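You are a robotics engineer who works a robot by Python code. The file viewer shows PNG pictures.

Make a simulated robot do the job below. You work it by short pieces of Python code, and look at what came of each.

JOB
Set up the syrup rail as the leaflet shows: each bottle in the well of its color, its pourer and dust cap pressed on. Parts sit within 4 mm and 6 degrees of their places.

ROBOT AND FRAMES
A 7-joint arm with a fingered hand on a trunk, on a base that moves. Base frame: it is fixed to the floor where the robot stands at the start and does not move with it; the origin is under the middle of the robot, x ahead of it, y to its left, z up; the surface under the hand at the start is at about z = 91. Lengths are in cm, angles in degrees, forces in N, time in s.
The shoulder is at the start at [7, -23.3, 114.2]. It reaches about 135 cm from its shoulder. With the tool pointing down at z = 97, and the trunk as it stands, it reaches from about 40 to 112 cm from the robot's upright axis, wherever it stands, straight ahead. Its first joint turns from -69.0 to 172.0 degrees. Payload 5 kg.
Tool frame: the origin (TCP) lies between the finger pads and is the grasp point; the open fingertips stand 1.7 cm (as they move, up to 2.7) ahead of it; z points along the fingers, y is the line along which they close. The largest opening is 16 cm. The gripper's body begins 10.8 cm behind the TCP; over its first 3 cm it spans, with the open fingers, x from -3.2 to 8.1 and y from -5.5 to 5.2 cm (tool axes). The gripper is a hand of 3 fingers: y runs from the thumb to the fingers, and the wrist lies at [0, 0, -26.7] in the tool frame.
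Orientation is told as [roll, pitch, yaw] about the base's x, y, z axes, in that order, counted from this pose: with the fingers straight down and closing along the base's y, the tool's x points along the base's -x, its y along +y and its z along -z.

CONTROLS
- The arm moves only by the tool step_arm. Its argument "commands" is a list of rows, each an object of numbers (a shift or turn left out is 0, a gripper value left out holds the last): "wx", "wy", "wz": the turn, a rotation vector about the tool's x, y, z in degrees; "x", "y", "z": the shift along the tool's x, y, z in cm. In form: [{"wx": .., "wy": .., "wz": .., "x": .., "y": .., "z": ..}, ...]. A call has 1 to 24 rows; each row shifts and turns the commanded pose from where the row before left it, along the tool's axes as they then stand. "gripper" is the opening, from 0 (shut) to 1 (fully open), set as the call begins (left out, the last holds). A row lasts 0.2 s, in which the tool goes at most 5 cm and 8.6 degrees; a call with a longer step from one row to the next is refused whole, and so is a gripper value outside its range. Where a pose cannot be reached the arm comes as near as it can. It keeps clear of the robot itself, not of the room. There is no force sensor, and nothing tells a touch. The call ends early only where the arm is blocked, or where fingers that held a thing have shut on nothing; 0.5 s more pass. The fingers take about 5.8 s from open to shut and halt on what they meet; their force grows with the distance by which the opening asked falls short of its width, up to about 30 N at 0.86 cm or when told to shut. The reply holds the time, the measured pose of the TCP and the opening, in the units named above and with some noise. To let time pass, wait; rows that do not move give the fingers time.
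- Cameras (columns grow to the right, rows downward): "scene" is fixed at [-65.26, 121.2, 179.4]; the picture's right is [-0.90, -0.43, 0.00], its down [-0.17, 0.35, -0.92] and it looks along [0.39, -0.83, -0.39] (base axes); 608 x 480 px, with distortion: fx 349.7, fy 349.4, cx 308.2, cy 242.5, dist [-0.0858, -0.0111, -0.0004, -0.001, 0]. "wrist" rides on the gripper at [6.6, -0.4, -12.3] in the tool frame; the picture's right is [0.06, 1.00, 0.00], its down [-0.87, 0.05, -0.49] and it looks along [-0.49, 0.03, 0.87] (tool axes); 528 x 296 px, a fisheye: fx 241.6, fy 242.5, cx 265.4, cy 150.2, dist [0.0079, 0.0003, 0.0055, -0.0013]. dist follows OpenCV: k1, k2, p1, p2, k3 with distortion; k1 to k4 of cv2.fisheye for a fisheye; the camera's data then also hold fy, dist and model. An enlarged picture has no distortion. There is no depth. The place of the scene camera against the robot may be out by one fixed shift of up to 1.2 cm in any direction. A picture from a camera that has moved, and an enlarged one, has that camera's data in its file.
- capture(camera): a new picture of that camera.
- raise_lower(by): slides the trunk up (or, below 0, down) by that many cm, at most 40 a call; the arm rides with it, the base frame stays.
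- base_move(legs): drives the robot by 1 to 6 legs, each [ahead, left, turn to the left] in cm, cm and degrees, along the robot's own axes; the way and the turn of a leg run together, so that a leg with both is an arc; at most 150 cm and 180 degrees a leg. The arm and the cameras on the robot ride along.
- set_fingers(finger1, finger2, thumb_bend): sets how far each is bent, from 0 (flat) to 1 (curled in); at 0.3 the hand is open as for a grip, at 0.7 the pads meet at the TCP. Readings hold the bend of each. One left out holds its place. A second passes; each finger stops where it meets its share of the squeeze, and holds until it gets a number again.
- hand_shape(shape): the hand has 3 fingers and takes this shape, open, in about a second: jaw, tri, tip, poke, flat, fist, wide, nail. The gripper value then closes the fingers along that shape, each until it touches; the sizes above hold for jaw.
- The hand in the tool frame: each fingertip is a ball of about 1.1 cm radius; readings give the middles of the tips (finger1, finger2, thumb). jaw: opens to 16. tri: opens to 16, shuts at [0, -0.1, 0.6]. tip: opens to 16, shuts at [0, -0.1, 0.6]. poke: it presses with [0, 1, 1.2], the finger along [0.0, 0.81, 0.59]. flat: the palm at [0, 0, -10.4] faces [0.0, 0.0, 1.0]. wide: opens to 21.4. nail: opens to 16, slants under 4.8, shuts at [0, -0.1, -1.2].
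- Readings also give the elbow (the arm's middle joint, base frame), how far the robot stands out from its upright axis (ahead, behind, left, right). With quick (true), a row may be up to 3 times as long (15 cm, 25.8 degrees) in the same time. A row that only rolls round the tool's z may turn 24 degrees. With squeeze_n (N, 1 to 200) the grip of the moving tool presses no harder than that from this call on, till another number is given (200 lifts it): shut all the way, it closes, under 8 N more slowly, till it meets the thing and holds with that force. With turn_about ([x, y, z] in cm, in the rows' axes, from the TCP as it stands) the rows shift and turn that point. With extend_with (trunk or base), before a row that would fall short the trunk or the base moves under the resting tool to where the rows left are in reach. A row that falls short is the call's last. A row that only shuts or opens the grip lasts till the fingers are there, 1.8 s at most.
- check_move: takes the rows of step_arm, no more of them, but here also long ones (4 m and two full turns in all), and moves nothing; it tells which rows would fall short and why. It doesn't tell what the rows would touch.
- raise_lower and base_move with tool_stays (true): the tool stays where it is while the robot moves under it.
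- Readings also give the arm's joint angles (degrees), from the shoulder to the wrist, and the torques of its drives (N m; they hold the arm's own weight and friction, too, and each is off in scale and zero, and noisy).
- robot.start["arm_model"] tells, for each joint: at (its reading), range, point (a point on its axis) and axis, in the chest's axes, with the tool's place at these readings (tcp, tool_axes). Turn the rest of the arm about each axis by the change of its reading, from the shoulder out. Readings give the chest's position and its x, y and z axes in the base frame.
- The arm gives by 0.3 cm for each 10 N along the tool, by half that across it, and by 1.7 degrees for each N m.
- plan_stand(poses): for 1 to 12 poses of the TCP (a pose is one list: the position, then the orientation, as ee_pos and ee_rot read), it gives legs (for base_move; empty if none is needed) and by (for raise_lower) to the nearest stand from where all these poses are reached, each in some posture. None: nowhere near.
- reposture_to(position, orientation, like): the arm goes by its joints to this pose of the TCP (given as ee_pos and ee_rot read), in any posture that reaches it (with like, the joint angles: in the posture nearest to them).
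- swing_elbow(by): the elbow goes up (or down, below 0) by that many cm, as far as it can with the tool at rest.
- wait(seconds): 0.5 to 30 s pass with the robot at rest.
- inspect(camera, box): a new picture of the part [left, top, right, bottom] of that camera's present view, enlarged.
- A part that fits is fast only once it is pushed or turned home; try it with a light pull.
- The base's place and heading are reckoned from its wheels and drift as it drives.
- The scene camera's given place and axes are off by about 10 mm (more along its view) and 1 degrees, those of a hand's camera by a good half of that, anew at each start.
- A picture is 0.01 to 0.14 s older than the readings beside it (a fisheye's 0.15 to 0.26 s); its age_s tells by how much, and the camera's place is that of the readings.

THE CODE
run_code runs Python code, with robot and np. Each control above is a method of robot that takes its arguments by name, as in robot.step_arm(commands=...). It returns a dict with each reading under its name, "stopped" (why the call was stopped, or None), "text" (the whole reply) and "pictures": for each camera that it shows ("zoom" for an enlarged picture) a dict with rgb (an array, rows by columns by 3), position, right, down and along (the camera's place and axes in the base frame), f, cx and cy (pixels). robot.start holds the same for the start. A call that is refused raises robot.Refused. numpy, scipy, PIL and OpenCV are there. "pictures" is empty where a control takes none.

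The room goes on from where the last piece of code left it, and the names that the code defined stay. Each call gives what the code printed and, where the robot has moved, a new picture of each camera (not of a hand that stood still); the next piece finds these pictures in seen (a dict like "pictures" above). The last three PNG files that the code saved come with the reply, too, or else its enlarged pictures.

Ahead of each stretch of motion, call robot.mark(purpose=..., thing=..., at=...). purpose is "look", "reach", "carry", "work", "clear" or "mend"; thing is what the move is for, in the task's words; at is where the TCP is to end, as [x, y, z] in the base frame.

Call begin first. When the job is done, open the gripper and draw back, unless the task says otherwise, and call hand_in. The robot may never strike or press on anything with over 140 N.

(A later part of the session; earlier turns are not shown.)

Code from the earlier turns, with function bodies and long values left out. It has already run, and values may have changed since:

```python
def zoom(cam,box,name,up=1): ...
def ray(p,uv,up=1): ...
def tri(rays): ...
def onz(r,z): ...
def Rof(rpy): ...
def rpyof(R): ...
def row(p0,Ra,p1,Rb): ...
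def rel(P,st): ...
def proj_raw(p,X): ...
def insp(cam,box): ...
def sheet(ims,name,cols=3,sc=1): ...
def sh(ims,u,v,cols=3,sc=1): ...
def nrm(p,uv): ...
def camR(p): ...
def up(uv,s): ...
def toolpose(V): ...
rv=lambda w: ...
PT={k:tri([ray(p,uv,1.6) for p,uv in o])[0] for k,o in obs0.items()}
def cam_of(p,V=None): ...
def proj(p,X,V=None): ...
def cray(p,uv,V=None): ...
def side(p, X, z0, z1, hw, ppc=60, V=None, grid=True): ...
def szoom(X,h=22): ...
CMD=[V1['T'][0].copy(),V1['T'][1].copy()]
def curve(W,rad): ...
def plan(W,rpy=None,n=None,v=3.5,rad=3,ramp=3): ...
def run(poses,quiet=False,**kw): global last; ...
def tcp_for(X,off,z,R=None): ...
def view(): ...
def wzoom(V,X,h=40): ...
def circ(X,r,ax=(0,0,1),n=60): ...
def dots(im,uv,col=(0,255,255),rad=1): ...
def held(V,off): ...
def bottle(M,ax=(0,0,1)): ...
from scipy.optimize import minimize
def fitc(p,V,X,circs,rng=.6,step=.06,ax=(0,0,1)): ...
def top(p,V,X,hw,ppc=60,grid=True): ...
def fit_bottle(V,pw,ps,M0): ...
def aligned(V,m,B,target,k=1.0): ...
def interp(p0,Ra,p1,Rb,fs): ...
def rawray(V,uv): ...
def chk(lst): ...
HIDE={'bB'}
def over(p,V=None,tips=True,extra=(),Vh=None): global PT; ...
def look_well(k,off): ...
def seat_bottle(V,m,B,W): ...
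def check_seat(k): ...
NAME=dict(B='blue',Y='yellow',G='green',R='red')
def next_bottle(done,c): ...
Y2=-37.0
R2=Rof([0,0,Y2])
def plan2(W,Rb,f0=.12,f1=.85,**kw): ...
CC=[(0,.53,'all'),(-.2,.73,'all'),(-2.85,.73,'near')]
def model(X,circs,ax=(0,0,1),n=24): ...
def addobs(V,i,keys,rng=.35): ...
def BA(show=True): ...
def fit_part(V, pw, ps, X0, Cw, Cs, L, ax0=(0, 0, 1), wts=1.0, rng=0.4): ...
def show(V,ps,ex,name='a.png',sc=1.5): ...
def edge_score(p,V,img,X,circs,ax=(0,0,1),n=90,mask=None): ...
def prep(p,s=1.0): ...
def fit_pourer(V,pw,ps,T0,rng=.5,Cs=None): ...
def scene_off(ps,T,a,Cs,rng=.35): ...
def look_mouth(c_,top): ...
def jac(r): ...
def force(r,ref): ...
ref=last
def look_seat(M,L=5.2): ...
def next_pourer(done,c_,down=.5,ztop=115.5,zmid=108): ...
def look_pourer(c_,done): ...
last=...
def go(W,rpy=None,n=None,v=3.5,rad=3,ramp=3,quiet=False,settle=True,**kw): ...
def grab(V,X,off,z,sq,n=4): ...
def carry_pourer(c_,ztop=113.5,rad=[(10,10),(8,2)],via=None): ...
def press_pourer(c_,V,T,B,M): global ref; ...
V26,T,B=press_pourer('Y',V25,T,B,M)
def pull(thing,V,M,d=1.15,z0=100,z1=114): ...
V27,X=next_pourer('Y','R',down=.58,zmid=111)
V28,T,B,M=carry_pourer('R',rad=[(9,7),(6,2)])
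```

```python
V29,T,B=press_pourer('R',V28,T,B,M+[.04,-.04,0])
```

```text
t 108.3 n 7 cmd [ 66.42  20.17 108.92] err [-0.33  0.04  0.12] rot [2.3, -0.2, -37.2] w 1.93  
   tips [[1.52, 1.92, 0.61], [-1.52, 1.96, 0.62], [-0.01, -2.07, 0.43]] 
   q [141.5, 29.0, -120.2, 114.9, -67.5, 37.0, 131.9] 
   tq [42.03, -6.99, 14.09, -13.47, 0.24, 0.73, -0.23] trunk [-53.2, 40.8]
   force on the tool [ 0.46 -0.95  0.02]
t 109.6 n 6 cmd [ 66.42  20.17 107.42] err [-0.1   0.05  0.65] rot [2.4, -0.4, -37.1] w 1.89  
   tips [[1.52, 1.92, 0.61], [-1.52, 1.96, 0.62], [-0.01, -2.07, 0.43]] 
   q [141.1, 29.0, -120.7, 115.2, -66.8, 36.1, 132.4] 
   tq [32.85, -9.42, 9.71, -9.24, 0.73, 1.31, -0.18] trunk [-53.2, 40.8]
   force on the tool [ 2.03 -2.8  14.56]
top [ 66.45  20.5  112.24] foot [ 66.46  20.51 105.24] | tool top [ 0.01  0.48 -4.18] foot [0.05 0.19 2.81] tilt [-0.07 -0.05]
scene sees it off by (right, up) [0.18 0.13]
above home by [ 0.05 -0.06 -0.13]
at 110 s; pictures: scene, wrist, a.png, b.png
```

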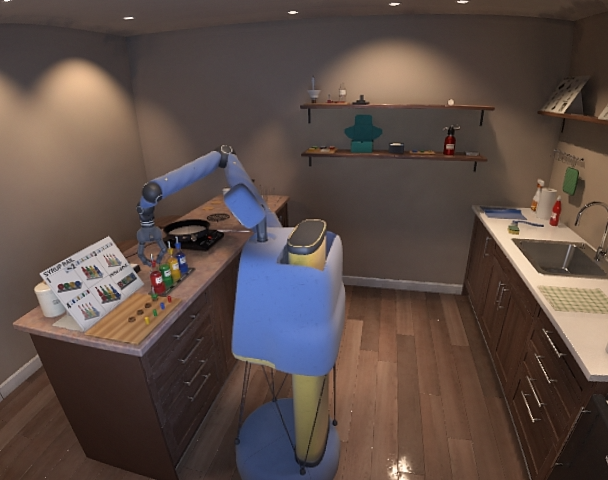

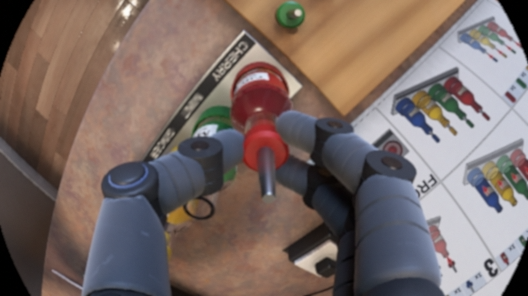

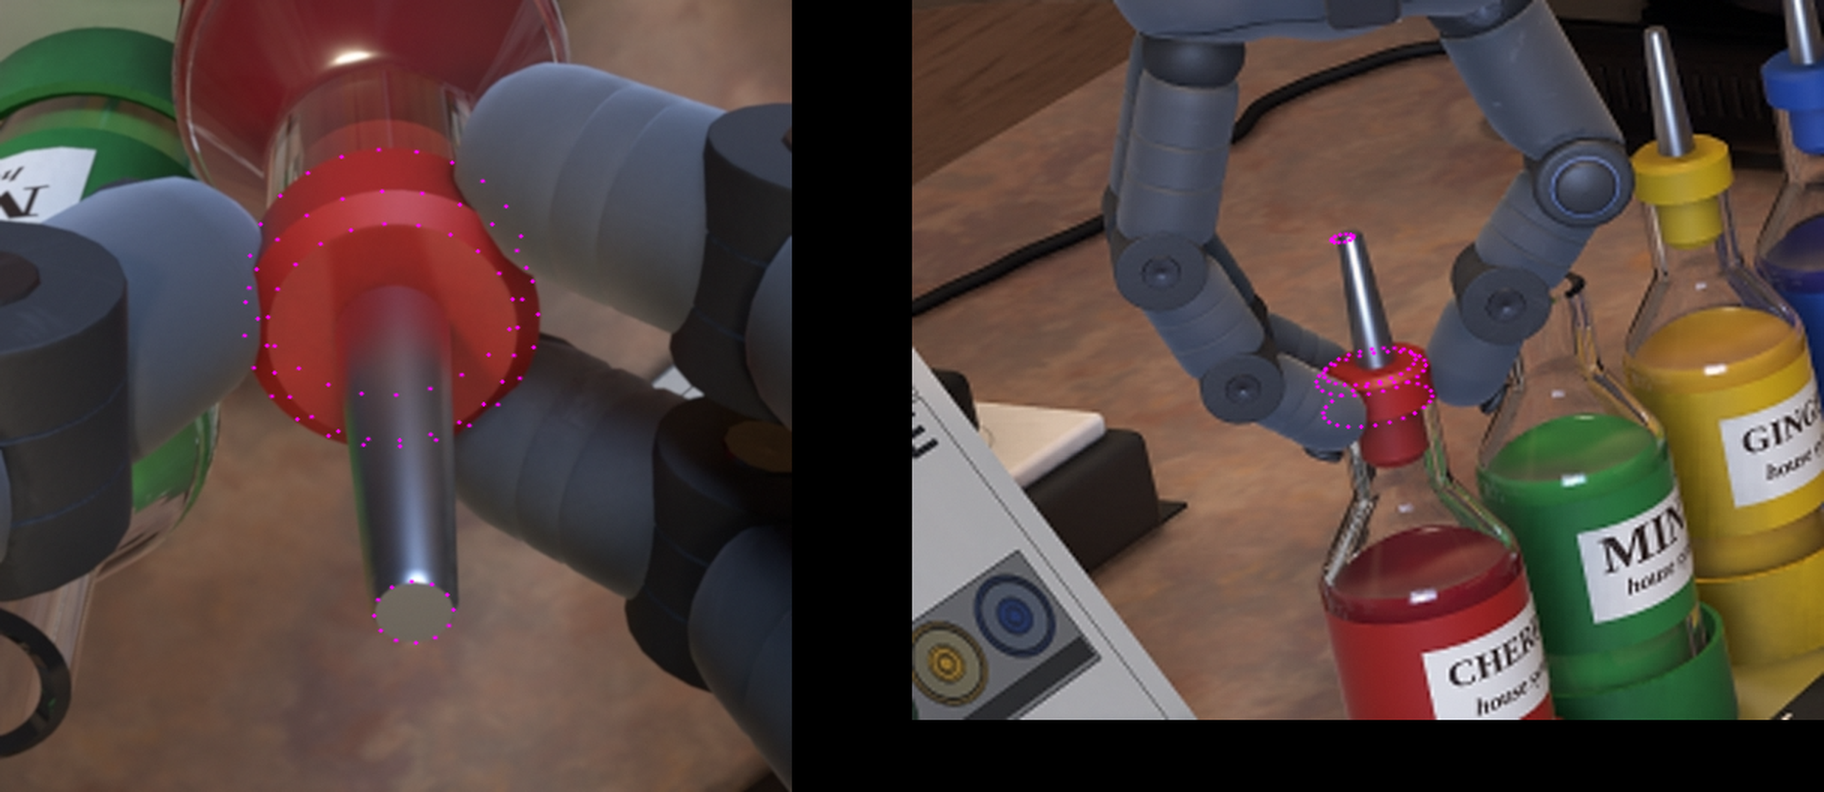

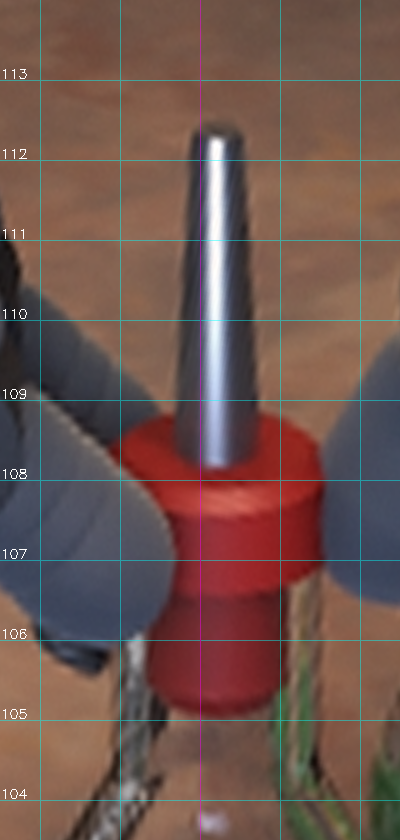

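```python
s=pull('red pourer',V29,M)
```

```text
t 110.6 n 3 cmd [ 66.39  20.17 108.57] err [-0.23 -0.06 -0.05] rot [2.2, -0.3, -37.0] w 1.9  
   tips [[1.52, 1.92, 0.61], [-1.52, 1.96, 0.62], [-0.01, -2.07, 0.43]] 
   q [141.3, 29.0, -120.4, 115.1, -67.2, 36.7, 132.2] 
   tq [44.31, -4.7, 15.71, -14.26, 0.19, 0.47, 0.07] trunk [-53.2, 40.8]
   force on the tool [-0.18 -0.54 -4.12]
at 111 s; pictures: scene, wrist, b.png
```

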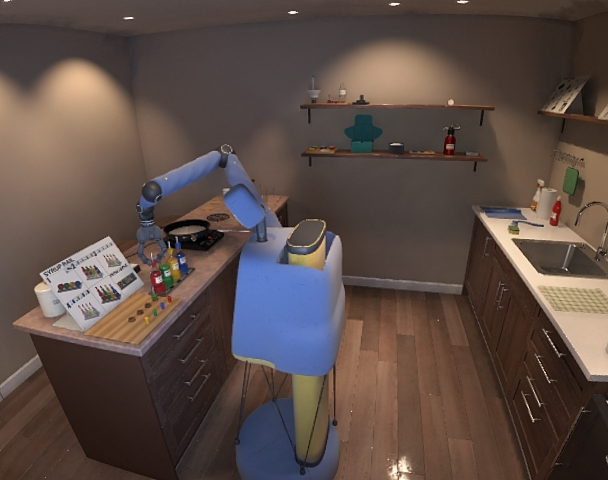

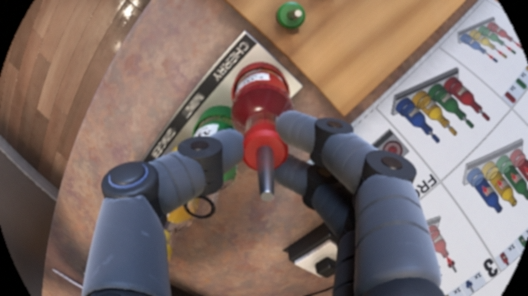

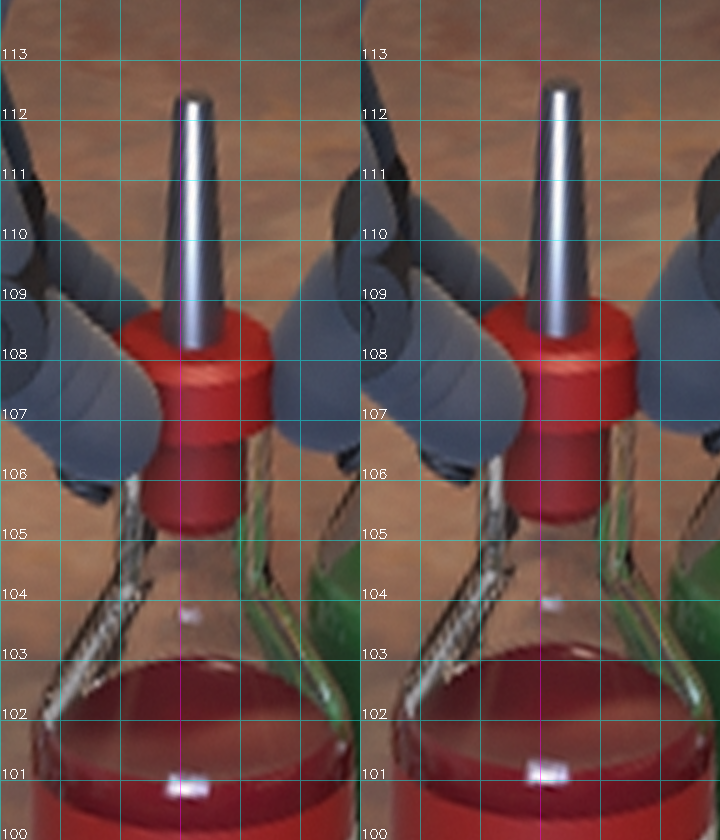

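```python
run(interp(CMD[0],CMD[1],CMD[0]-[0,0,.55],CMD[1],(.6,1)),quiet=True)
robot.mark(purpose='clear',thing='red pourer',at=[*CMD[0][:2],112])
run([(CMD[0],CMD[1])],gripper=0.27,quiet=True)
g=tcp_for(PT['pG'],(0.05,.22),95.05,R2)+[.2,.05,0]
robot.mark(purpose='reach',thing='green pourer',at=g.tolist())
go([[*CMD[0][:2],112],[*g[:2],111.5],[*g[:2],98.5]],R2,v=3.2,rad=[(2.2,3),(2.5,6)])
V30,X=look_pourer('G','R')
```

```text
t 111.4 n 2 cmd [ 66.39  20.17 108.02] err [-0.21 -0.09  0.32] rot [2.3, -0.3, -37.0] w 1.89  
t 112.5 n 1 cmd [ 66.39  20.17 108.02] err [-0.21  0.05  0.2 ] rot [2.3, -0.2, -37.0] w 4.48  
t 115.1 n 12 cmd [61.1  27.54 98.5 ] err [-0.16 -0.08  0.18] rot [0.2, 0.0, -37.0] w 4.47  
   tips [[1.55, 3.25, 0.56], [-1.47, 3.29, 0.6], [0.04, -3.38, 0.47]] 
   q [133.0, 21.9, -117.5, 119.3, -62.1, 29.4, 144.9] 
   tq [44.78, -0.25, 14.23, -11.58, 0.03, 0.6, 0.19] trunk [-53.2, 40.8]
top [61.01 27.72 98.99] foot [60.98 27.74 91.99] | tool top [ 0.11  0.23 -0.37] foot [0.14 0.2  6.63] tilt [ 0.18 -0.16]
scene sees it off by (right, up) [0.03 0.2 ]
vs model [ 0.01  0.03 -0.18]
at 115 s; pictures: scene, wrist, a.png
```

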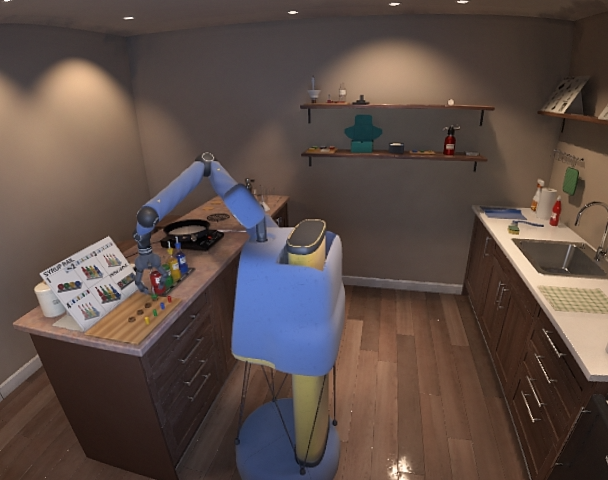

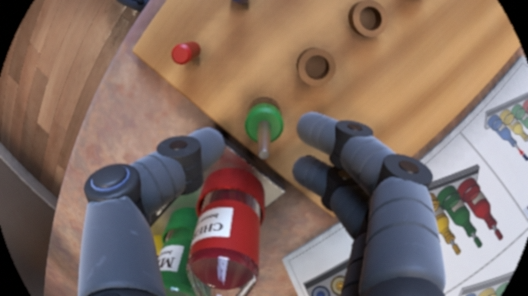

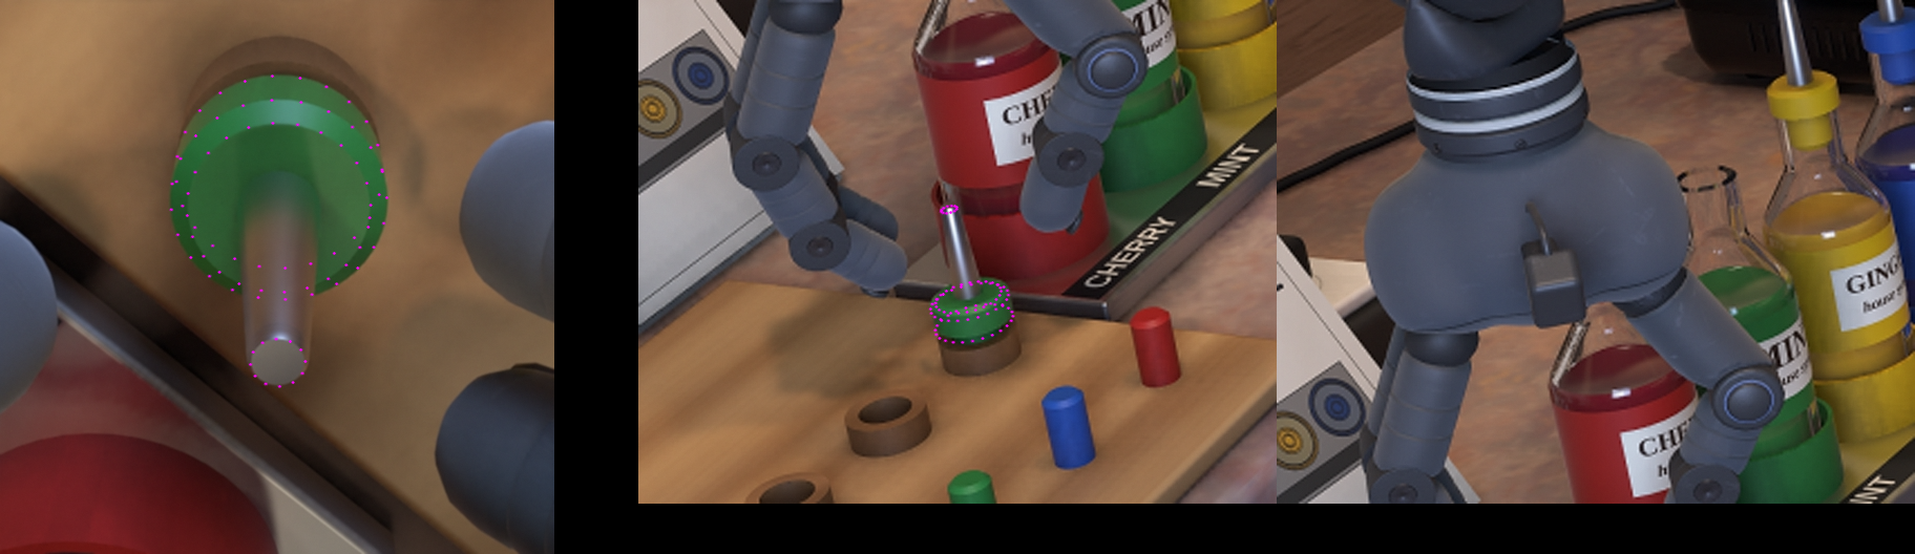

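```python
grab(V30,X,(0.05,.22),95.1,25)
def carry_pourer(c_,ztop=113.5,rad=[(10,10),(8,2)],via=None):
    r=last;assert 1.4<r['grip_width']<2.4 and abs(r['fingertips'][0][1]-r['fingertips'][1][1])<.9
    HIDE.add('p'+c_)
    g=tcp_for(PT['m'+c_],(0.08,.22),111.1,R2)+[.2,0,0]
    robot.mark(purpose='carry',thing=NAME[c_]+' pourer',at=[*g[:2],108.2])
    go((via or [[*CMD[0][:2],ztop]])+[[*g[:2],ztop],g],[1,-.4,Y2],v=3.5,rad=rad)
    return look_mouth(c_,[0.0,.25,-4.1])
V31,T,B,M=carry_pourer('G',ztop=116.8,rad=[(7,4),(3,3)])
```

```text
t 116.4 n 4 cmd [61.04 27.59 95.02] err [-0.07 -0.02  0.09] rot [0.2, 0.1, -37.2] w 4.47  
t 118.2 n 1 cmd [61.04 27.59 95.02] err [-0.08 -0.06  0.05] rot [0.2, 0.1, -37.2] w 2.04  
   tips [[1.51, 1.81, 0.62], [-1.52, 1.96, 0.63], [0.06, -2.09, 0.43]] 
   q [130.6, 21.3, -118.8, 120.2, -60.6, 25.9, 146.0] 
   tq [44.79, -1.72, 15.14, -11.74, 0.03, 0.61, 0.09] trunk [-53.2, 40.8]
t 121.8 n 16 cmd [ 68.26  12.85 111.1 ] err [-0.23  0.15  0.17] rot [1.0, -0.5, -37.1] w 1.99  
   tips [[1.51, 1.81, 0.62], [-1.52, 1.96, 0.63], [0.06, -2.09, 0.43]] 
   q [145.9, 33.1, -125.3, 114.1, -70.7, 39.3, 123.5] 
   tq [40.72, -9.95, 14.14, -14.72, -0.05, 0.76, 0.02] trunk [-53.2, 40.8]
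top [ 68.25  13.15 115.39] foot [ 68.24  13.11 108.39] | tool top [-0.06  0.33 -4.2 ] foot [-0.02  0.16  2.8 ] tilt [0.09 0.38]
scene sees it off by (right, up) [ 0.08 -0.05]
mouth [ 68.09  13.18 107.17] [-0.04  0.1   0.  ] scene off [ 0.13 -0.02] to go [-0.14  0.07 -1.22]
at 122 s; pictures: scene, wrist, a.png
```

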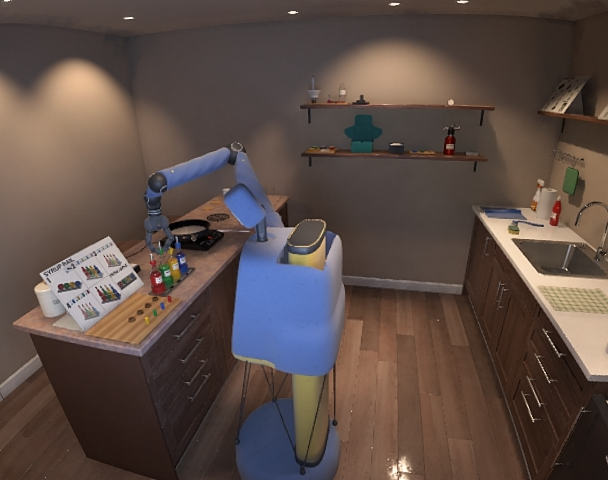

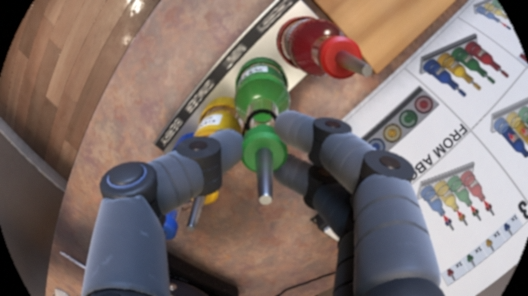

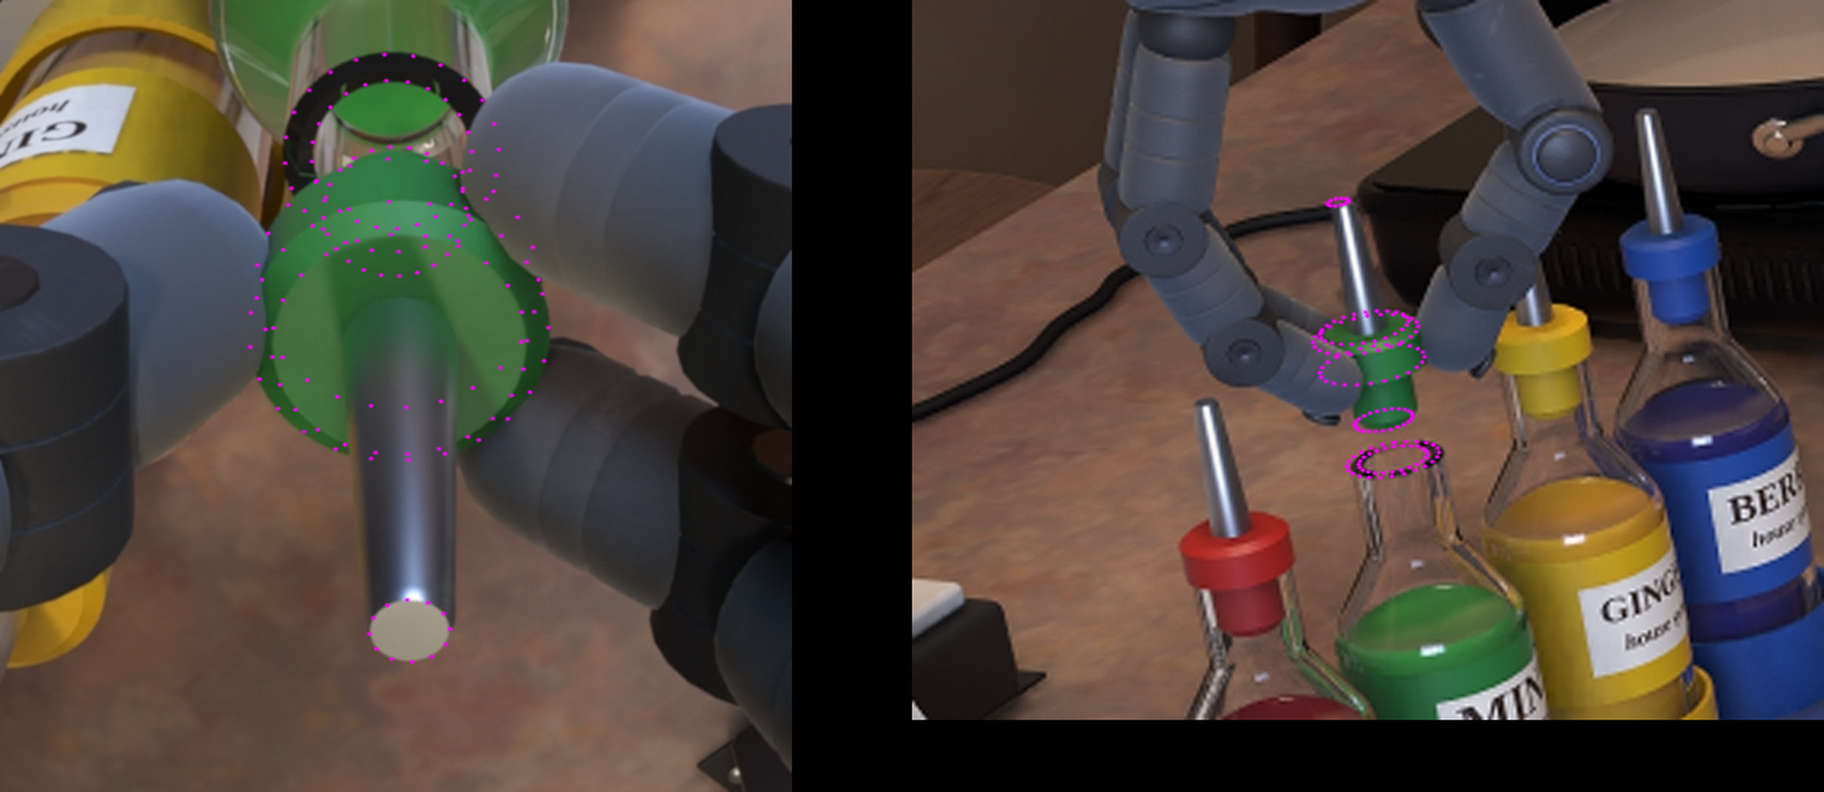

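```python
V32,T,B=press_pourer('G',V31,T,B,M)
assert abs(T[2]-112.35)<.2
s=pull('green pourer',V32,M)
```

```text
t 123.5 n 7 cmd [ 68.11  12.9  108.88] err [-0.32  0.07  0.09] rot [1.1, -0.5, -37.1] w 1.99  
   tips [[1.51, 1.81, 0.62], [-1.52, 1.96, 0.63], [0.06, -2.09, 0.43]] 
   q [144.2, 33.8, -125.1, 115.6, -69.9, 37.1, 124.8] 
   tq [39.64, -10.04, 14.16, -13.72, -0.16, 0.56, 0.08] trunk [-53.2, 40.8]
   force on the tool [-0.44  0.07  1.61]
t 124.8 n 6 cmd [ 68.11  12.9  107.38] err [-0.32  0.17  0.7 ] rot [1.7, -0.5, -37.0] w 2.04  
   tips [[1.51, 1.81, 0.62], [-1.51, 1.92, 0.56], [0.01, -1.99, 0.35]] 
   q [143.8, 34.1, -125.5, 116.3, -68.6, 36.1, 125.5] 
   tq [29.62, -10.67, 8.58, -8.42, -0.16, 0.67, -0.15] trunk [-53.2, 40.8]
   force on the tool [-0.37 -0.37 18.58]
top [ 68.03  13.24 112.35] foot [ 68.05  13.28 105.35] | tool top [-0.07  0.35 -4.32] foot [-0.01  0.18  2.68] tilt [-0.16 -0.3 ]
scene sees it off by (right, up) [0.2  0.05]
above home by [-0.07  0.06 -0.02]
t 125.8 n 3 cmd [ 68.08  12.9  108.53] err [-0.21 -0.04  0.03] rot [1.4, -0.4, -37.0] w 1.99  
   tips [[1.51, 1.81, 0.62], [-1.51, 1.92, 0.56], [0.01, -1.99, 0.35]] 
   q [144.2, 34.1, -125.3, 116.1, -69.3, 36.8, 125.1] 
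   tq [43.04, -10.27, 15.45, -13.71, -0.09, 0.39, -0.04] trunk [-53.2, 40.8]
   force on the tool [-0.6  -0.09 -1.54]
at 126 s; pictures: scene, wrist, a.png, b.png
```

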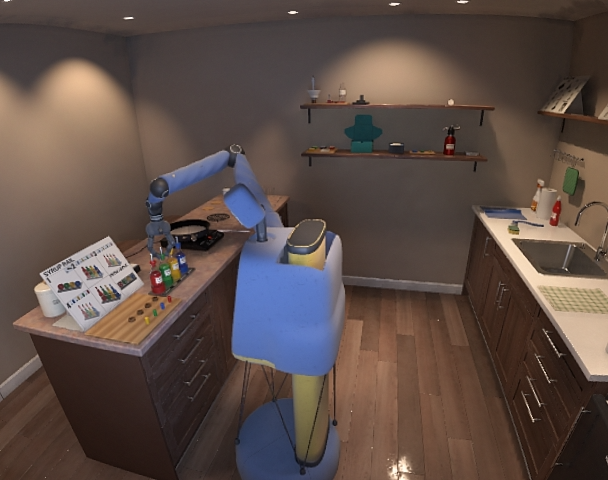

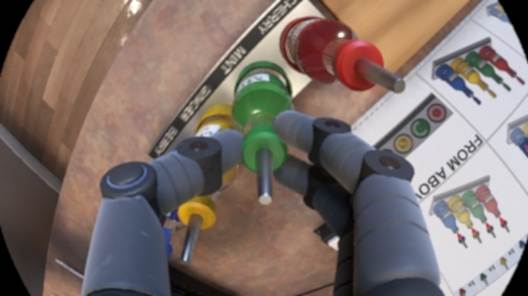

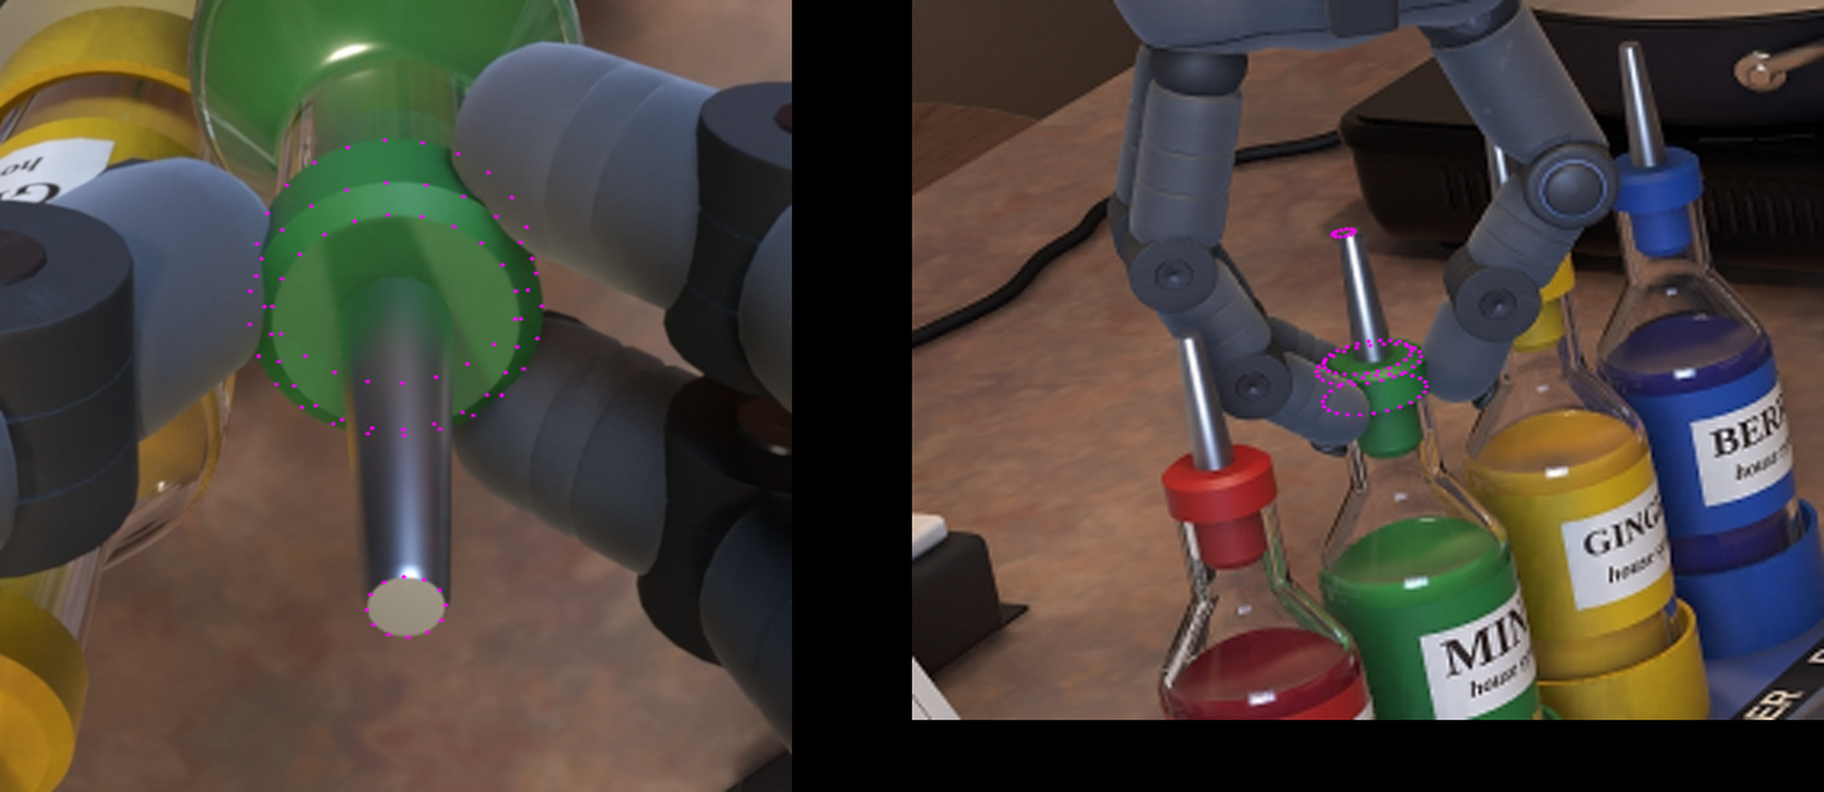

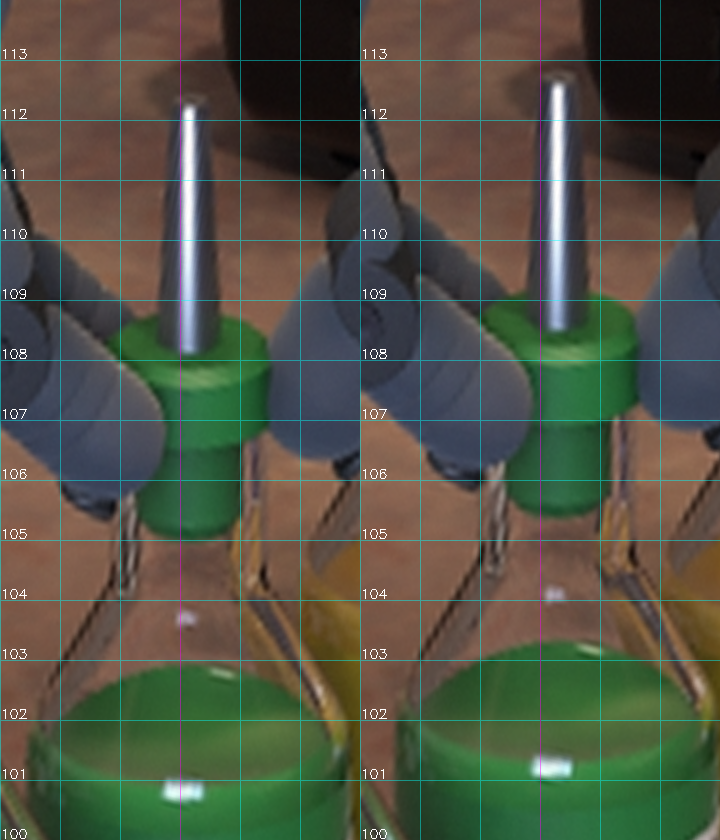

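```python
run(interp(CMD[0],CMD[1],CMD[0]-[0,0,.62],CMD[1],(.6,1)),quiet=True)
robot.mark(purpose='clear',thing='green pourer',at=[*CMD[0][:2],116])
last=robot.hand_shape(shape='tri');print(last['text'])
print(chk([([68,13,116],Y2),([52,31.5,110],Y2),([52,31.5,94],Y2),([49.4,42.8,94],Y2),([53.2,25.9,94],Y2),([53.2,25.9,117],Y2),([71.4,-1.4,117],Y2)]))
s=szoom((PT['mG']+PT['mY'])/2,26);sheet([s],'a.png',sc=1.6)
```

```text
t 126.6 n 2 cmd [ 68.08  12.9  107.91] err [-0.18 -0.15  0.33] rot [1.4, -0.4, -37.0] w 1.96  
time: 127.5
ee_pos: [67.85, 12.88, 107.99]
ee_rot: [1.4, -0.4, -37.0]
grip_width: 15.0
shape: tri
bend: [0.32, 0.32, 0.33]
fingertips: [[1.52, 8.74, 0.73], [-1.5, 8.62, 0.69], [-0.01, -8.94, 0.57]]
joint angles: [143.6, 34.2, -125.3, 116.3, -69.1, 36.1, 125.4]
joint torques: [39.01, -11.06, 13.8, -12.81, 0.1, 0.55, -0.09]
elbow: [47.88, -26.65, 151.75]
trunk travel left (down, up): [-53.2, 40.8]
robot x, y, heading: [-0.33, 15.91, 12.6]
stands out: [74.9, 28.0, 28.0, 62.5]
chest position: [0.14, 15.93, 114.05]
chest axes: [[0.975, 0.2221, -0.0037], [-0.222, 0.975, 0.0036], [0.0044, -0.0027, 1.0]]
every row is in reach
at 128 s; pictures: scene, wrist, a.png
```

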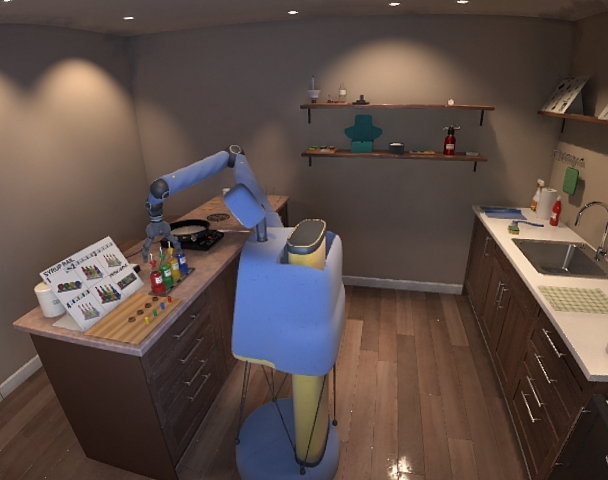

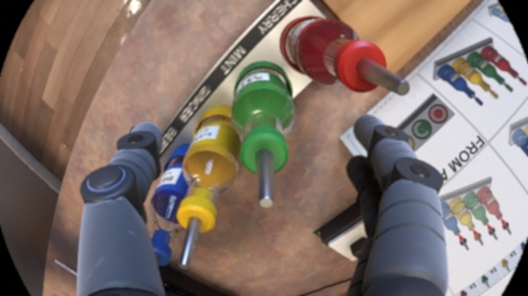

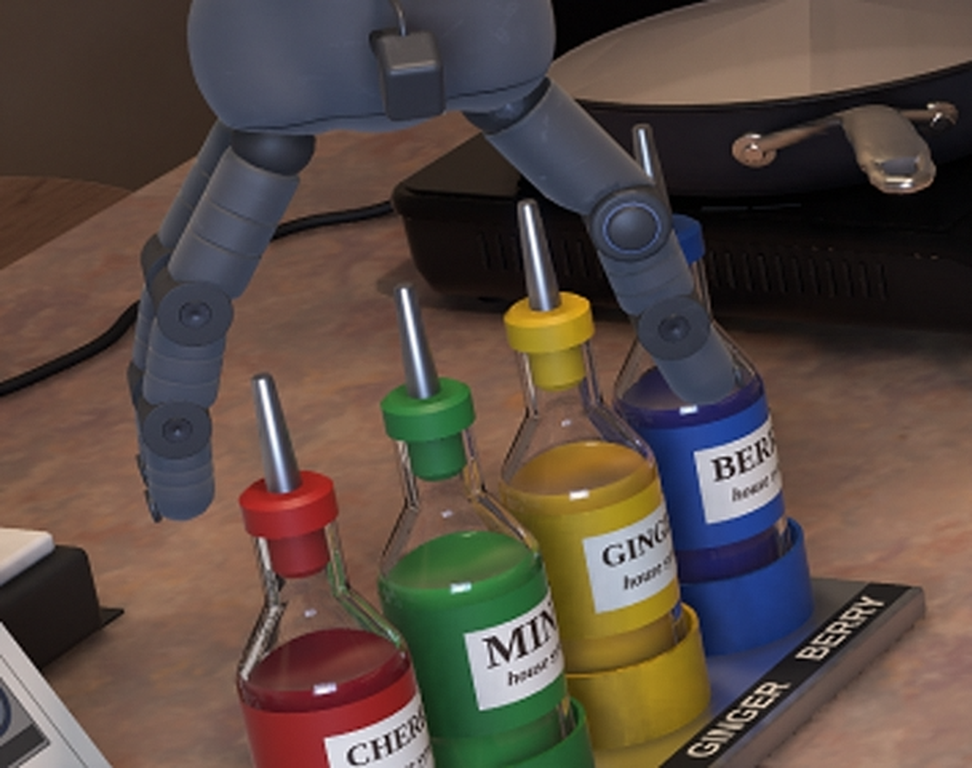

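```python
g=tcp_for(PT['cB'],(0.03,.3),94.6,R2)+[.2,.05,0]
robot.mark(purpose='reach',thing='blue dust cap',at=g.tolist())
go([[*CMD[0][:2],117],[*g[:2],115],[*g[:2],98.0]],R2,n=21,rad=[(2,5),(11,11)],gripper=0.16)
def look_cap(c_,extra=None):
    k='c'+c_;V=view();V['w']=[wzoom(V,[PT[k],PT[k]-[0,0,3],held(V,[0,0,.6])],30)];V['s']=[szoom(PT[k]+[0,0,1],14)]
    if extra is not None: V['s'].append(szoom(extra,16))
    X=fitc(V['w'][0],V,PT[k],CC,.45,.025);iw=prep(V['w'][0],1.2);c,_=cam_of(None,V);d=(X-c)/(X-c)[2]
    s=minimize(lambda x:-edge_score(V['w'][0],V,iw,X+d*x[2]+[x[0],x[1],0],CC),np.zeros(3),method='Nelder-Mead',options=dict(initial_simplex=np.r_[[np.zeros(3)],np.diag([.015,.015,.1])],xatol=.002))
    X2=X+d*s.x[2]+[s.x[0],s.x[1],0];t,R=toolpose(V)
    print('vs model',X-PT[k],'free z',X2-PT[k],'tool',R.T@(X-t),R.T@(X2-t))
    sheet([over(V['w'][0],V,extra=model(X,CC))]+[over(V['s'][0],None,Vh=V)]+V['s'][1:],'a.png',sc=1.05 if extra is not None else 1.5)
    return V,X,X2
V33,X,X2=look_cap('B')
```

```text
t 132.4 n 22 cmd [51.98 31.36 98.  ] err [-0.22 -0.1   0.09] rot [0.4, -0.2, -37.1] w 2.58  
   tips [[1.53, 2.36, 0.59], [-1.5, 2.18, 0.68], [-0.02, -2.45, 0.49]] 
   q [133.2, 17.5, -111.7, 126.1, -59.6, 28.2, 158.3] 
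   tq [41.67, 2.14, 13.59, -10.92, -0.07, 0.56, 0.17] trunk [-53.2, 40.8]
vs model [-0.08 -0.02  0.  ] free z [-0.25  0.09  0.46] tool [0.13 0.25 2.91] [0.34 0.24 2.45]
at 132 s; pictures: scene, wrist, a.png
```

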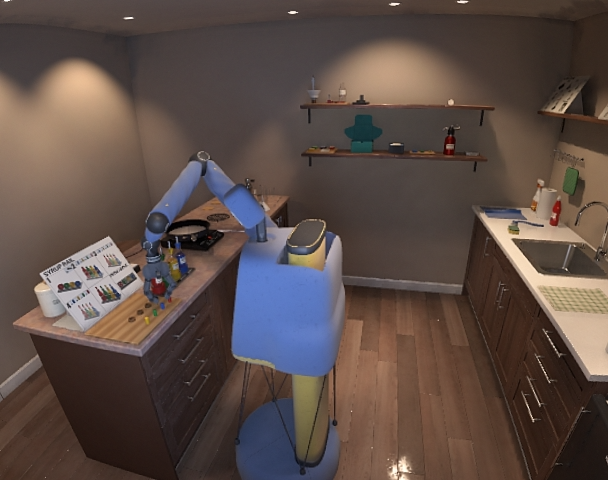

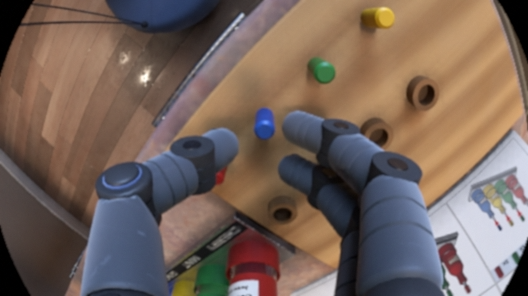

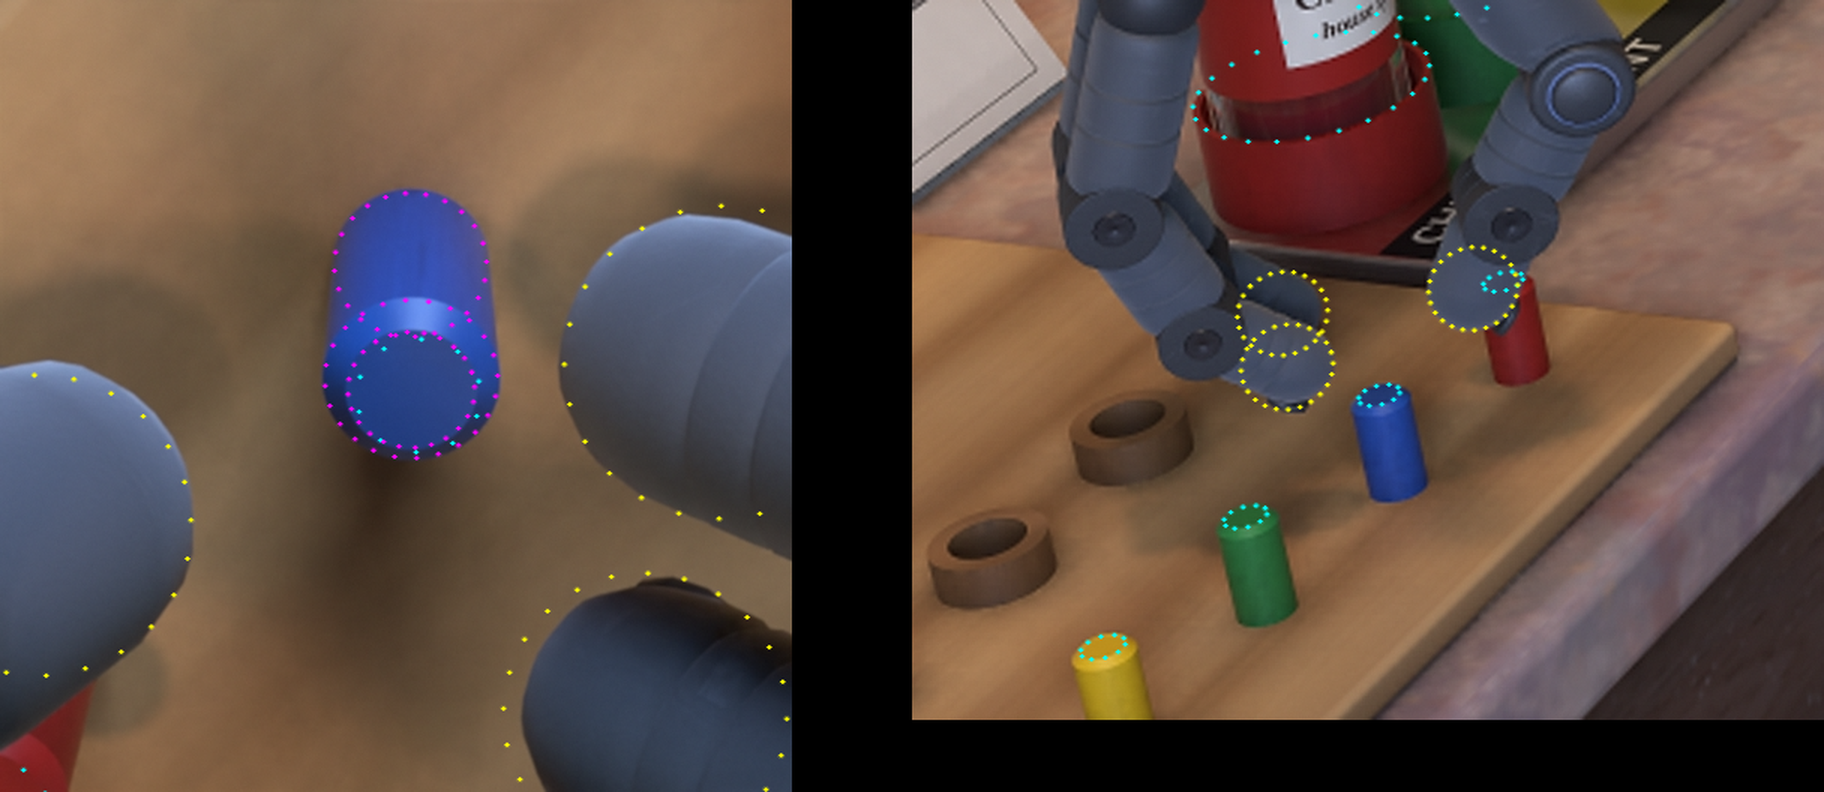

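```python
CC=[(0,.55,'all'),(-.2,.75,'all'),(-2.85,.75,'near')]
r=grab(V33,X,(0.02,.35),94.6,12)
def fit_cap(V,pw,ps,T0,rng=.5):
    T=fitc(pw,V,T0,CC[:2],rng,.025);c,_=cam_of(pw,V);d=(T-c)/(T-c)[2]
    iw=prep(pw,1.5);G=np.arange(-.6,.61,.04)
    _,a,b=max((edge_score(pw,V,iw,T,CC,[a,b,2.85],60),a,b) for a in G for b in G)
    iw=prep(pw,1.1);x0=np.array([0,0,0,a,b])
    f=lambda x:-edge_score(pw,V,iw,T+d*x[2]+[x[0],x[1],0],CC,[x[3],x[4],2.85])
    s=minimize(f,x0,method='Nelder-Mead',options=dict(initial_simplex=np.r_[[x0],x0+np.diag([.015,.015,.1,.03,.03])],xatol=.002,fatol=.02));x=s.x
    T=T+d*x[2]+[x[0],x[1],0];a=np.array([x[3],x[4],2.85]);a/=np.linalg.norm(a);B=T-a*2.85;t,R=V['T'] if 'T' in V else toolpose(V)
    print('top',T,'foot',B,'| tool top',R.T@(T-t),'foot',R.T@(B-t),'tilt',np.degrees(a[:2]))
    print('scene sees it off by (right, up)',scene_off(ps,T,a,CC))
    return T,B
V34=view();V34['w']=[wzoom(V34,[PT['cB'],PT['cB']-[0,0,3]],32)];V34['s']=[szoom(PT['cB'],12)]
T,B=fit_cap(V34,V34['w'][0],V34['s'][0],PT['cB'])
show(V34,V34['w']+V34['s'],model(T,CC,T-B))
_=fit_cap(V33,V33['w'][0],V33['s'][0],PT['cB'])
```

```text
t 133.6 n 4 cmd [51.85 31.36 94.62] err [-0.14 -0.09  0.13] rot [0.4, -0.2, -37.1] w 2.58  
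t 135.7 n 1 cmd [51.85 31.36 94.62] err [-0.21 -0.13  0.22] rot [0.4, -0.2, -37.1] w 0.0  
   tips [[1.48, 1.08, 0.58], [-1.53, -0.08, 0.39], [-0.01, -0.96, 0.31]] 
   q [130.7, 16.7, -113.1, 127.0, -58.6, 24.5, 159.2] 
   tq [41.79, 1.73, 13.24, -10.33, 0.06, 0.37, -0.04] trunk [-53.2, 40.8]
top [52.25 32.02 95.15] foot [51.91 31.64 92.35] | tool top [-0.04  0.97 -0.38] foot [0.02 0.45 2.42] tilt [6.81 7.63]
scene sees it off by (right, up) [0.13 0.05]
top [51.84 31.56 95.11] foot [51.83 31.57 92.26] | tool top [0.15 0.25 2.86] foot [0.18 0.23 5.71] tilt [ 0.26 -0.3 ]
scene sees it off by (right, up) [-0.05  0.  ]
at 136 s; pictures: scene, wrist, a.png
```

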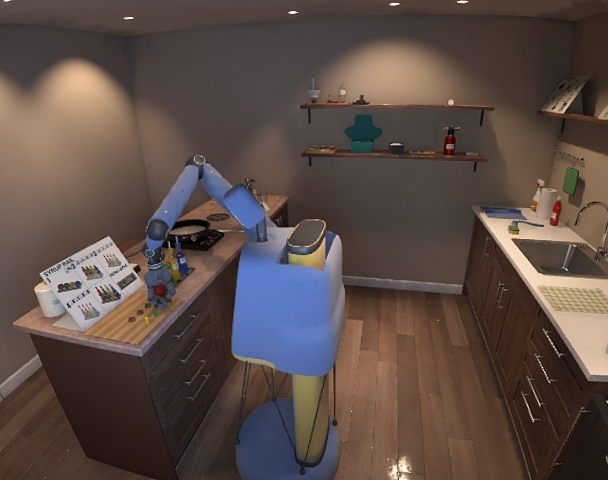

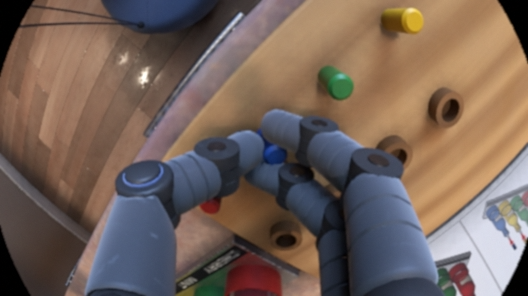

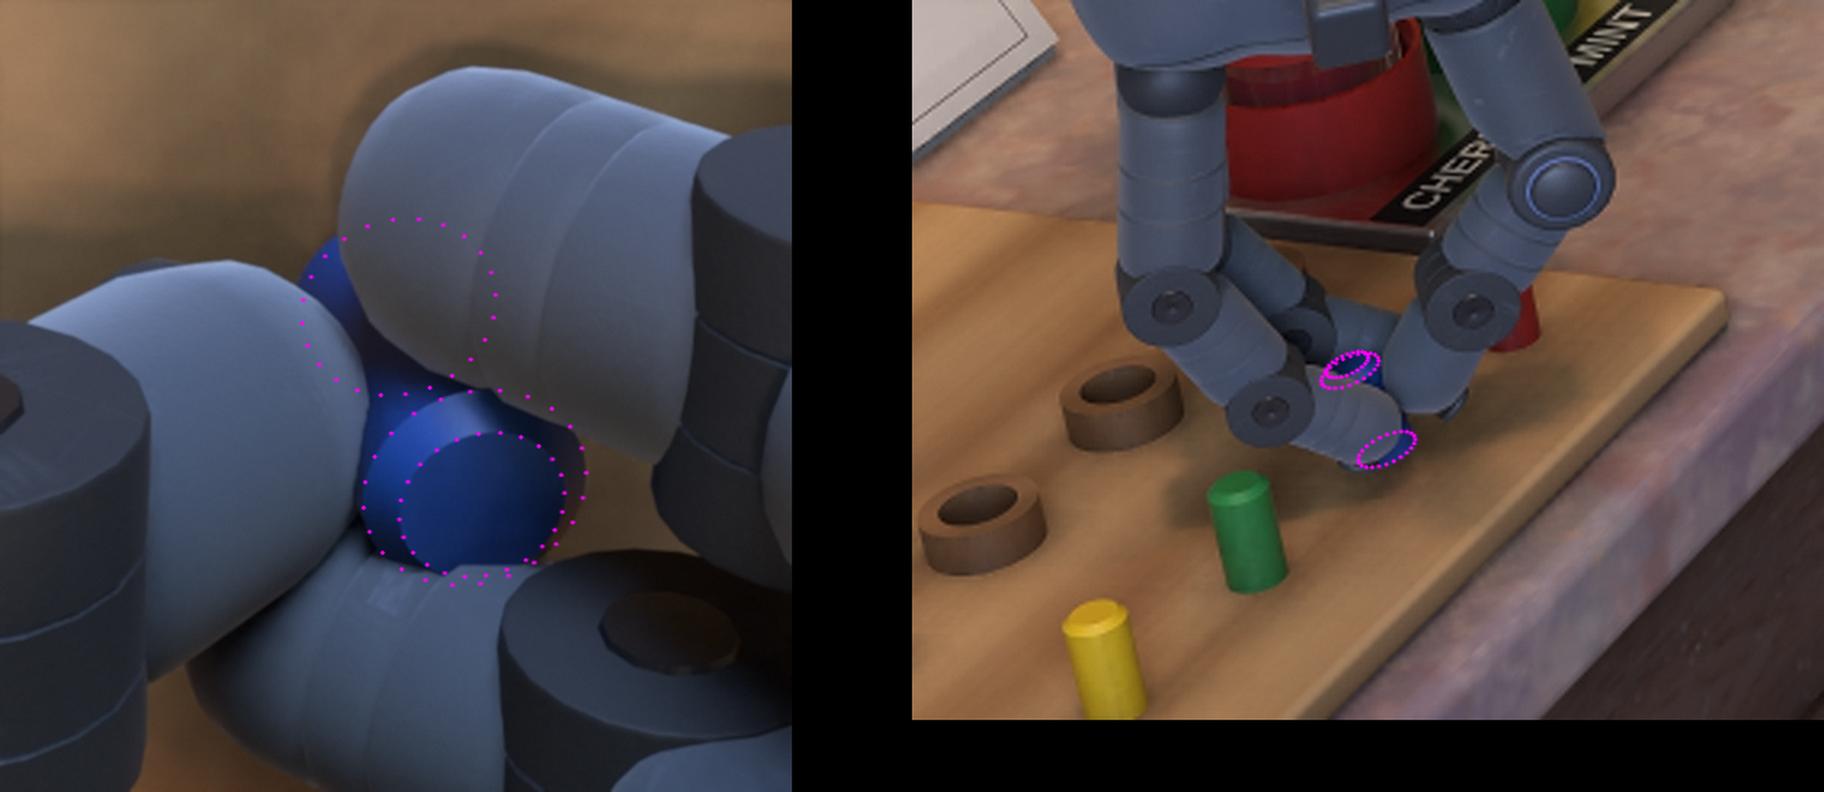

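```python
robot.mark(purpose='carry',thing='blue dust cap',at=[71.2,-1.6,112.5])
r=go([CMD[0]+[0,0,2.0]],n=3,ramp=2)
V35=view();T0=held(V35,[-.04,.97,-.38]);V35['w']=[wzoom(V35,[T0,T0-[0,0,3]],32)];V35['s']=[szoom(T0,12)]
T,B=fit_cap(V35,V35['w'][0],V35['s'][0],T0)
show(V35,V35['w']+V35['s'],model(T,CC,T-B))
sheet([side(V35['s'][0],B,92,100,4,90)],'b.png')
```

```text
t 136.7 n 4 cmd [51.85 31.36 96.62] err [-0.12  0.05  0.26] rot [0.4, -0.2, -37.0] w 0.0  
   tips [[1.48, 1.08, 0.58], [-1.54, 0.13, 0.29], [0.03, -0.79, 0.37]] 
   q [131.9, 17.2, -112.0, 126.5, -59.4, 26.6, 158.8] 
   tq [41.98, 3.46, 12.83, -11.5, -0.06, 0.71, -0.1] trunk [-53.2, 40.8]
top [52.29 32.2  97.23] foot [52.03 31.8  94.42] | tool top [ 0.12  1.   -0.45] foot [0.09 0.51 2.36] tilt [5.07 8.  ]
scene sees it off by (right, up) [ 0.13 -0.07]
at 137 s; pictures: scene, wrist, a.png, b.png
```

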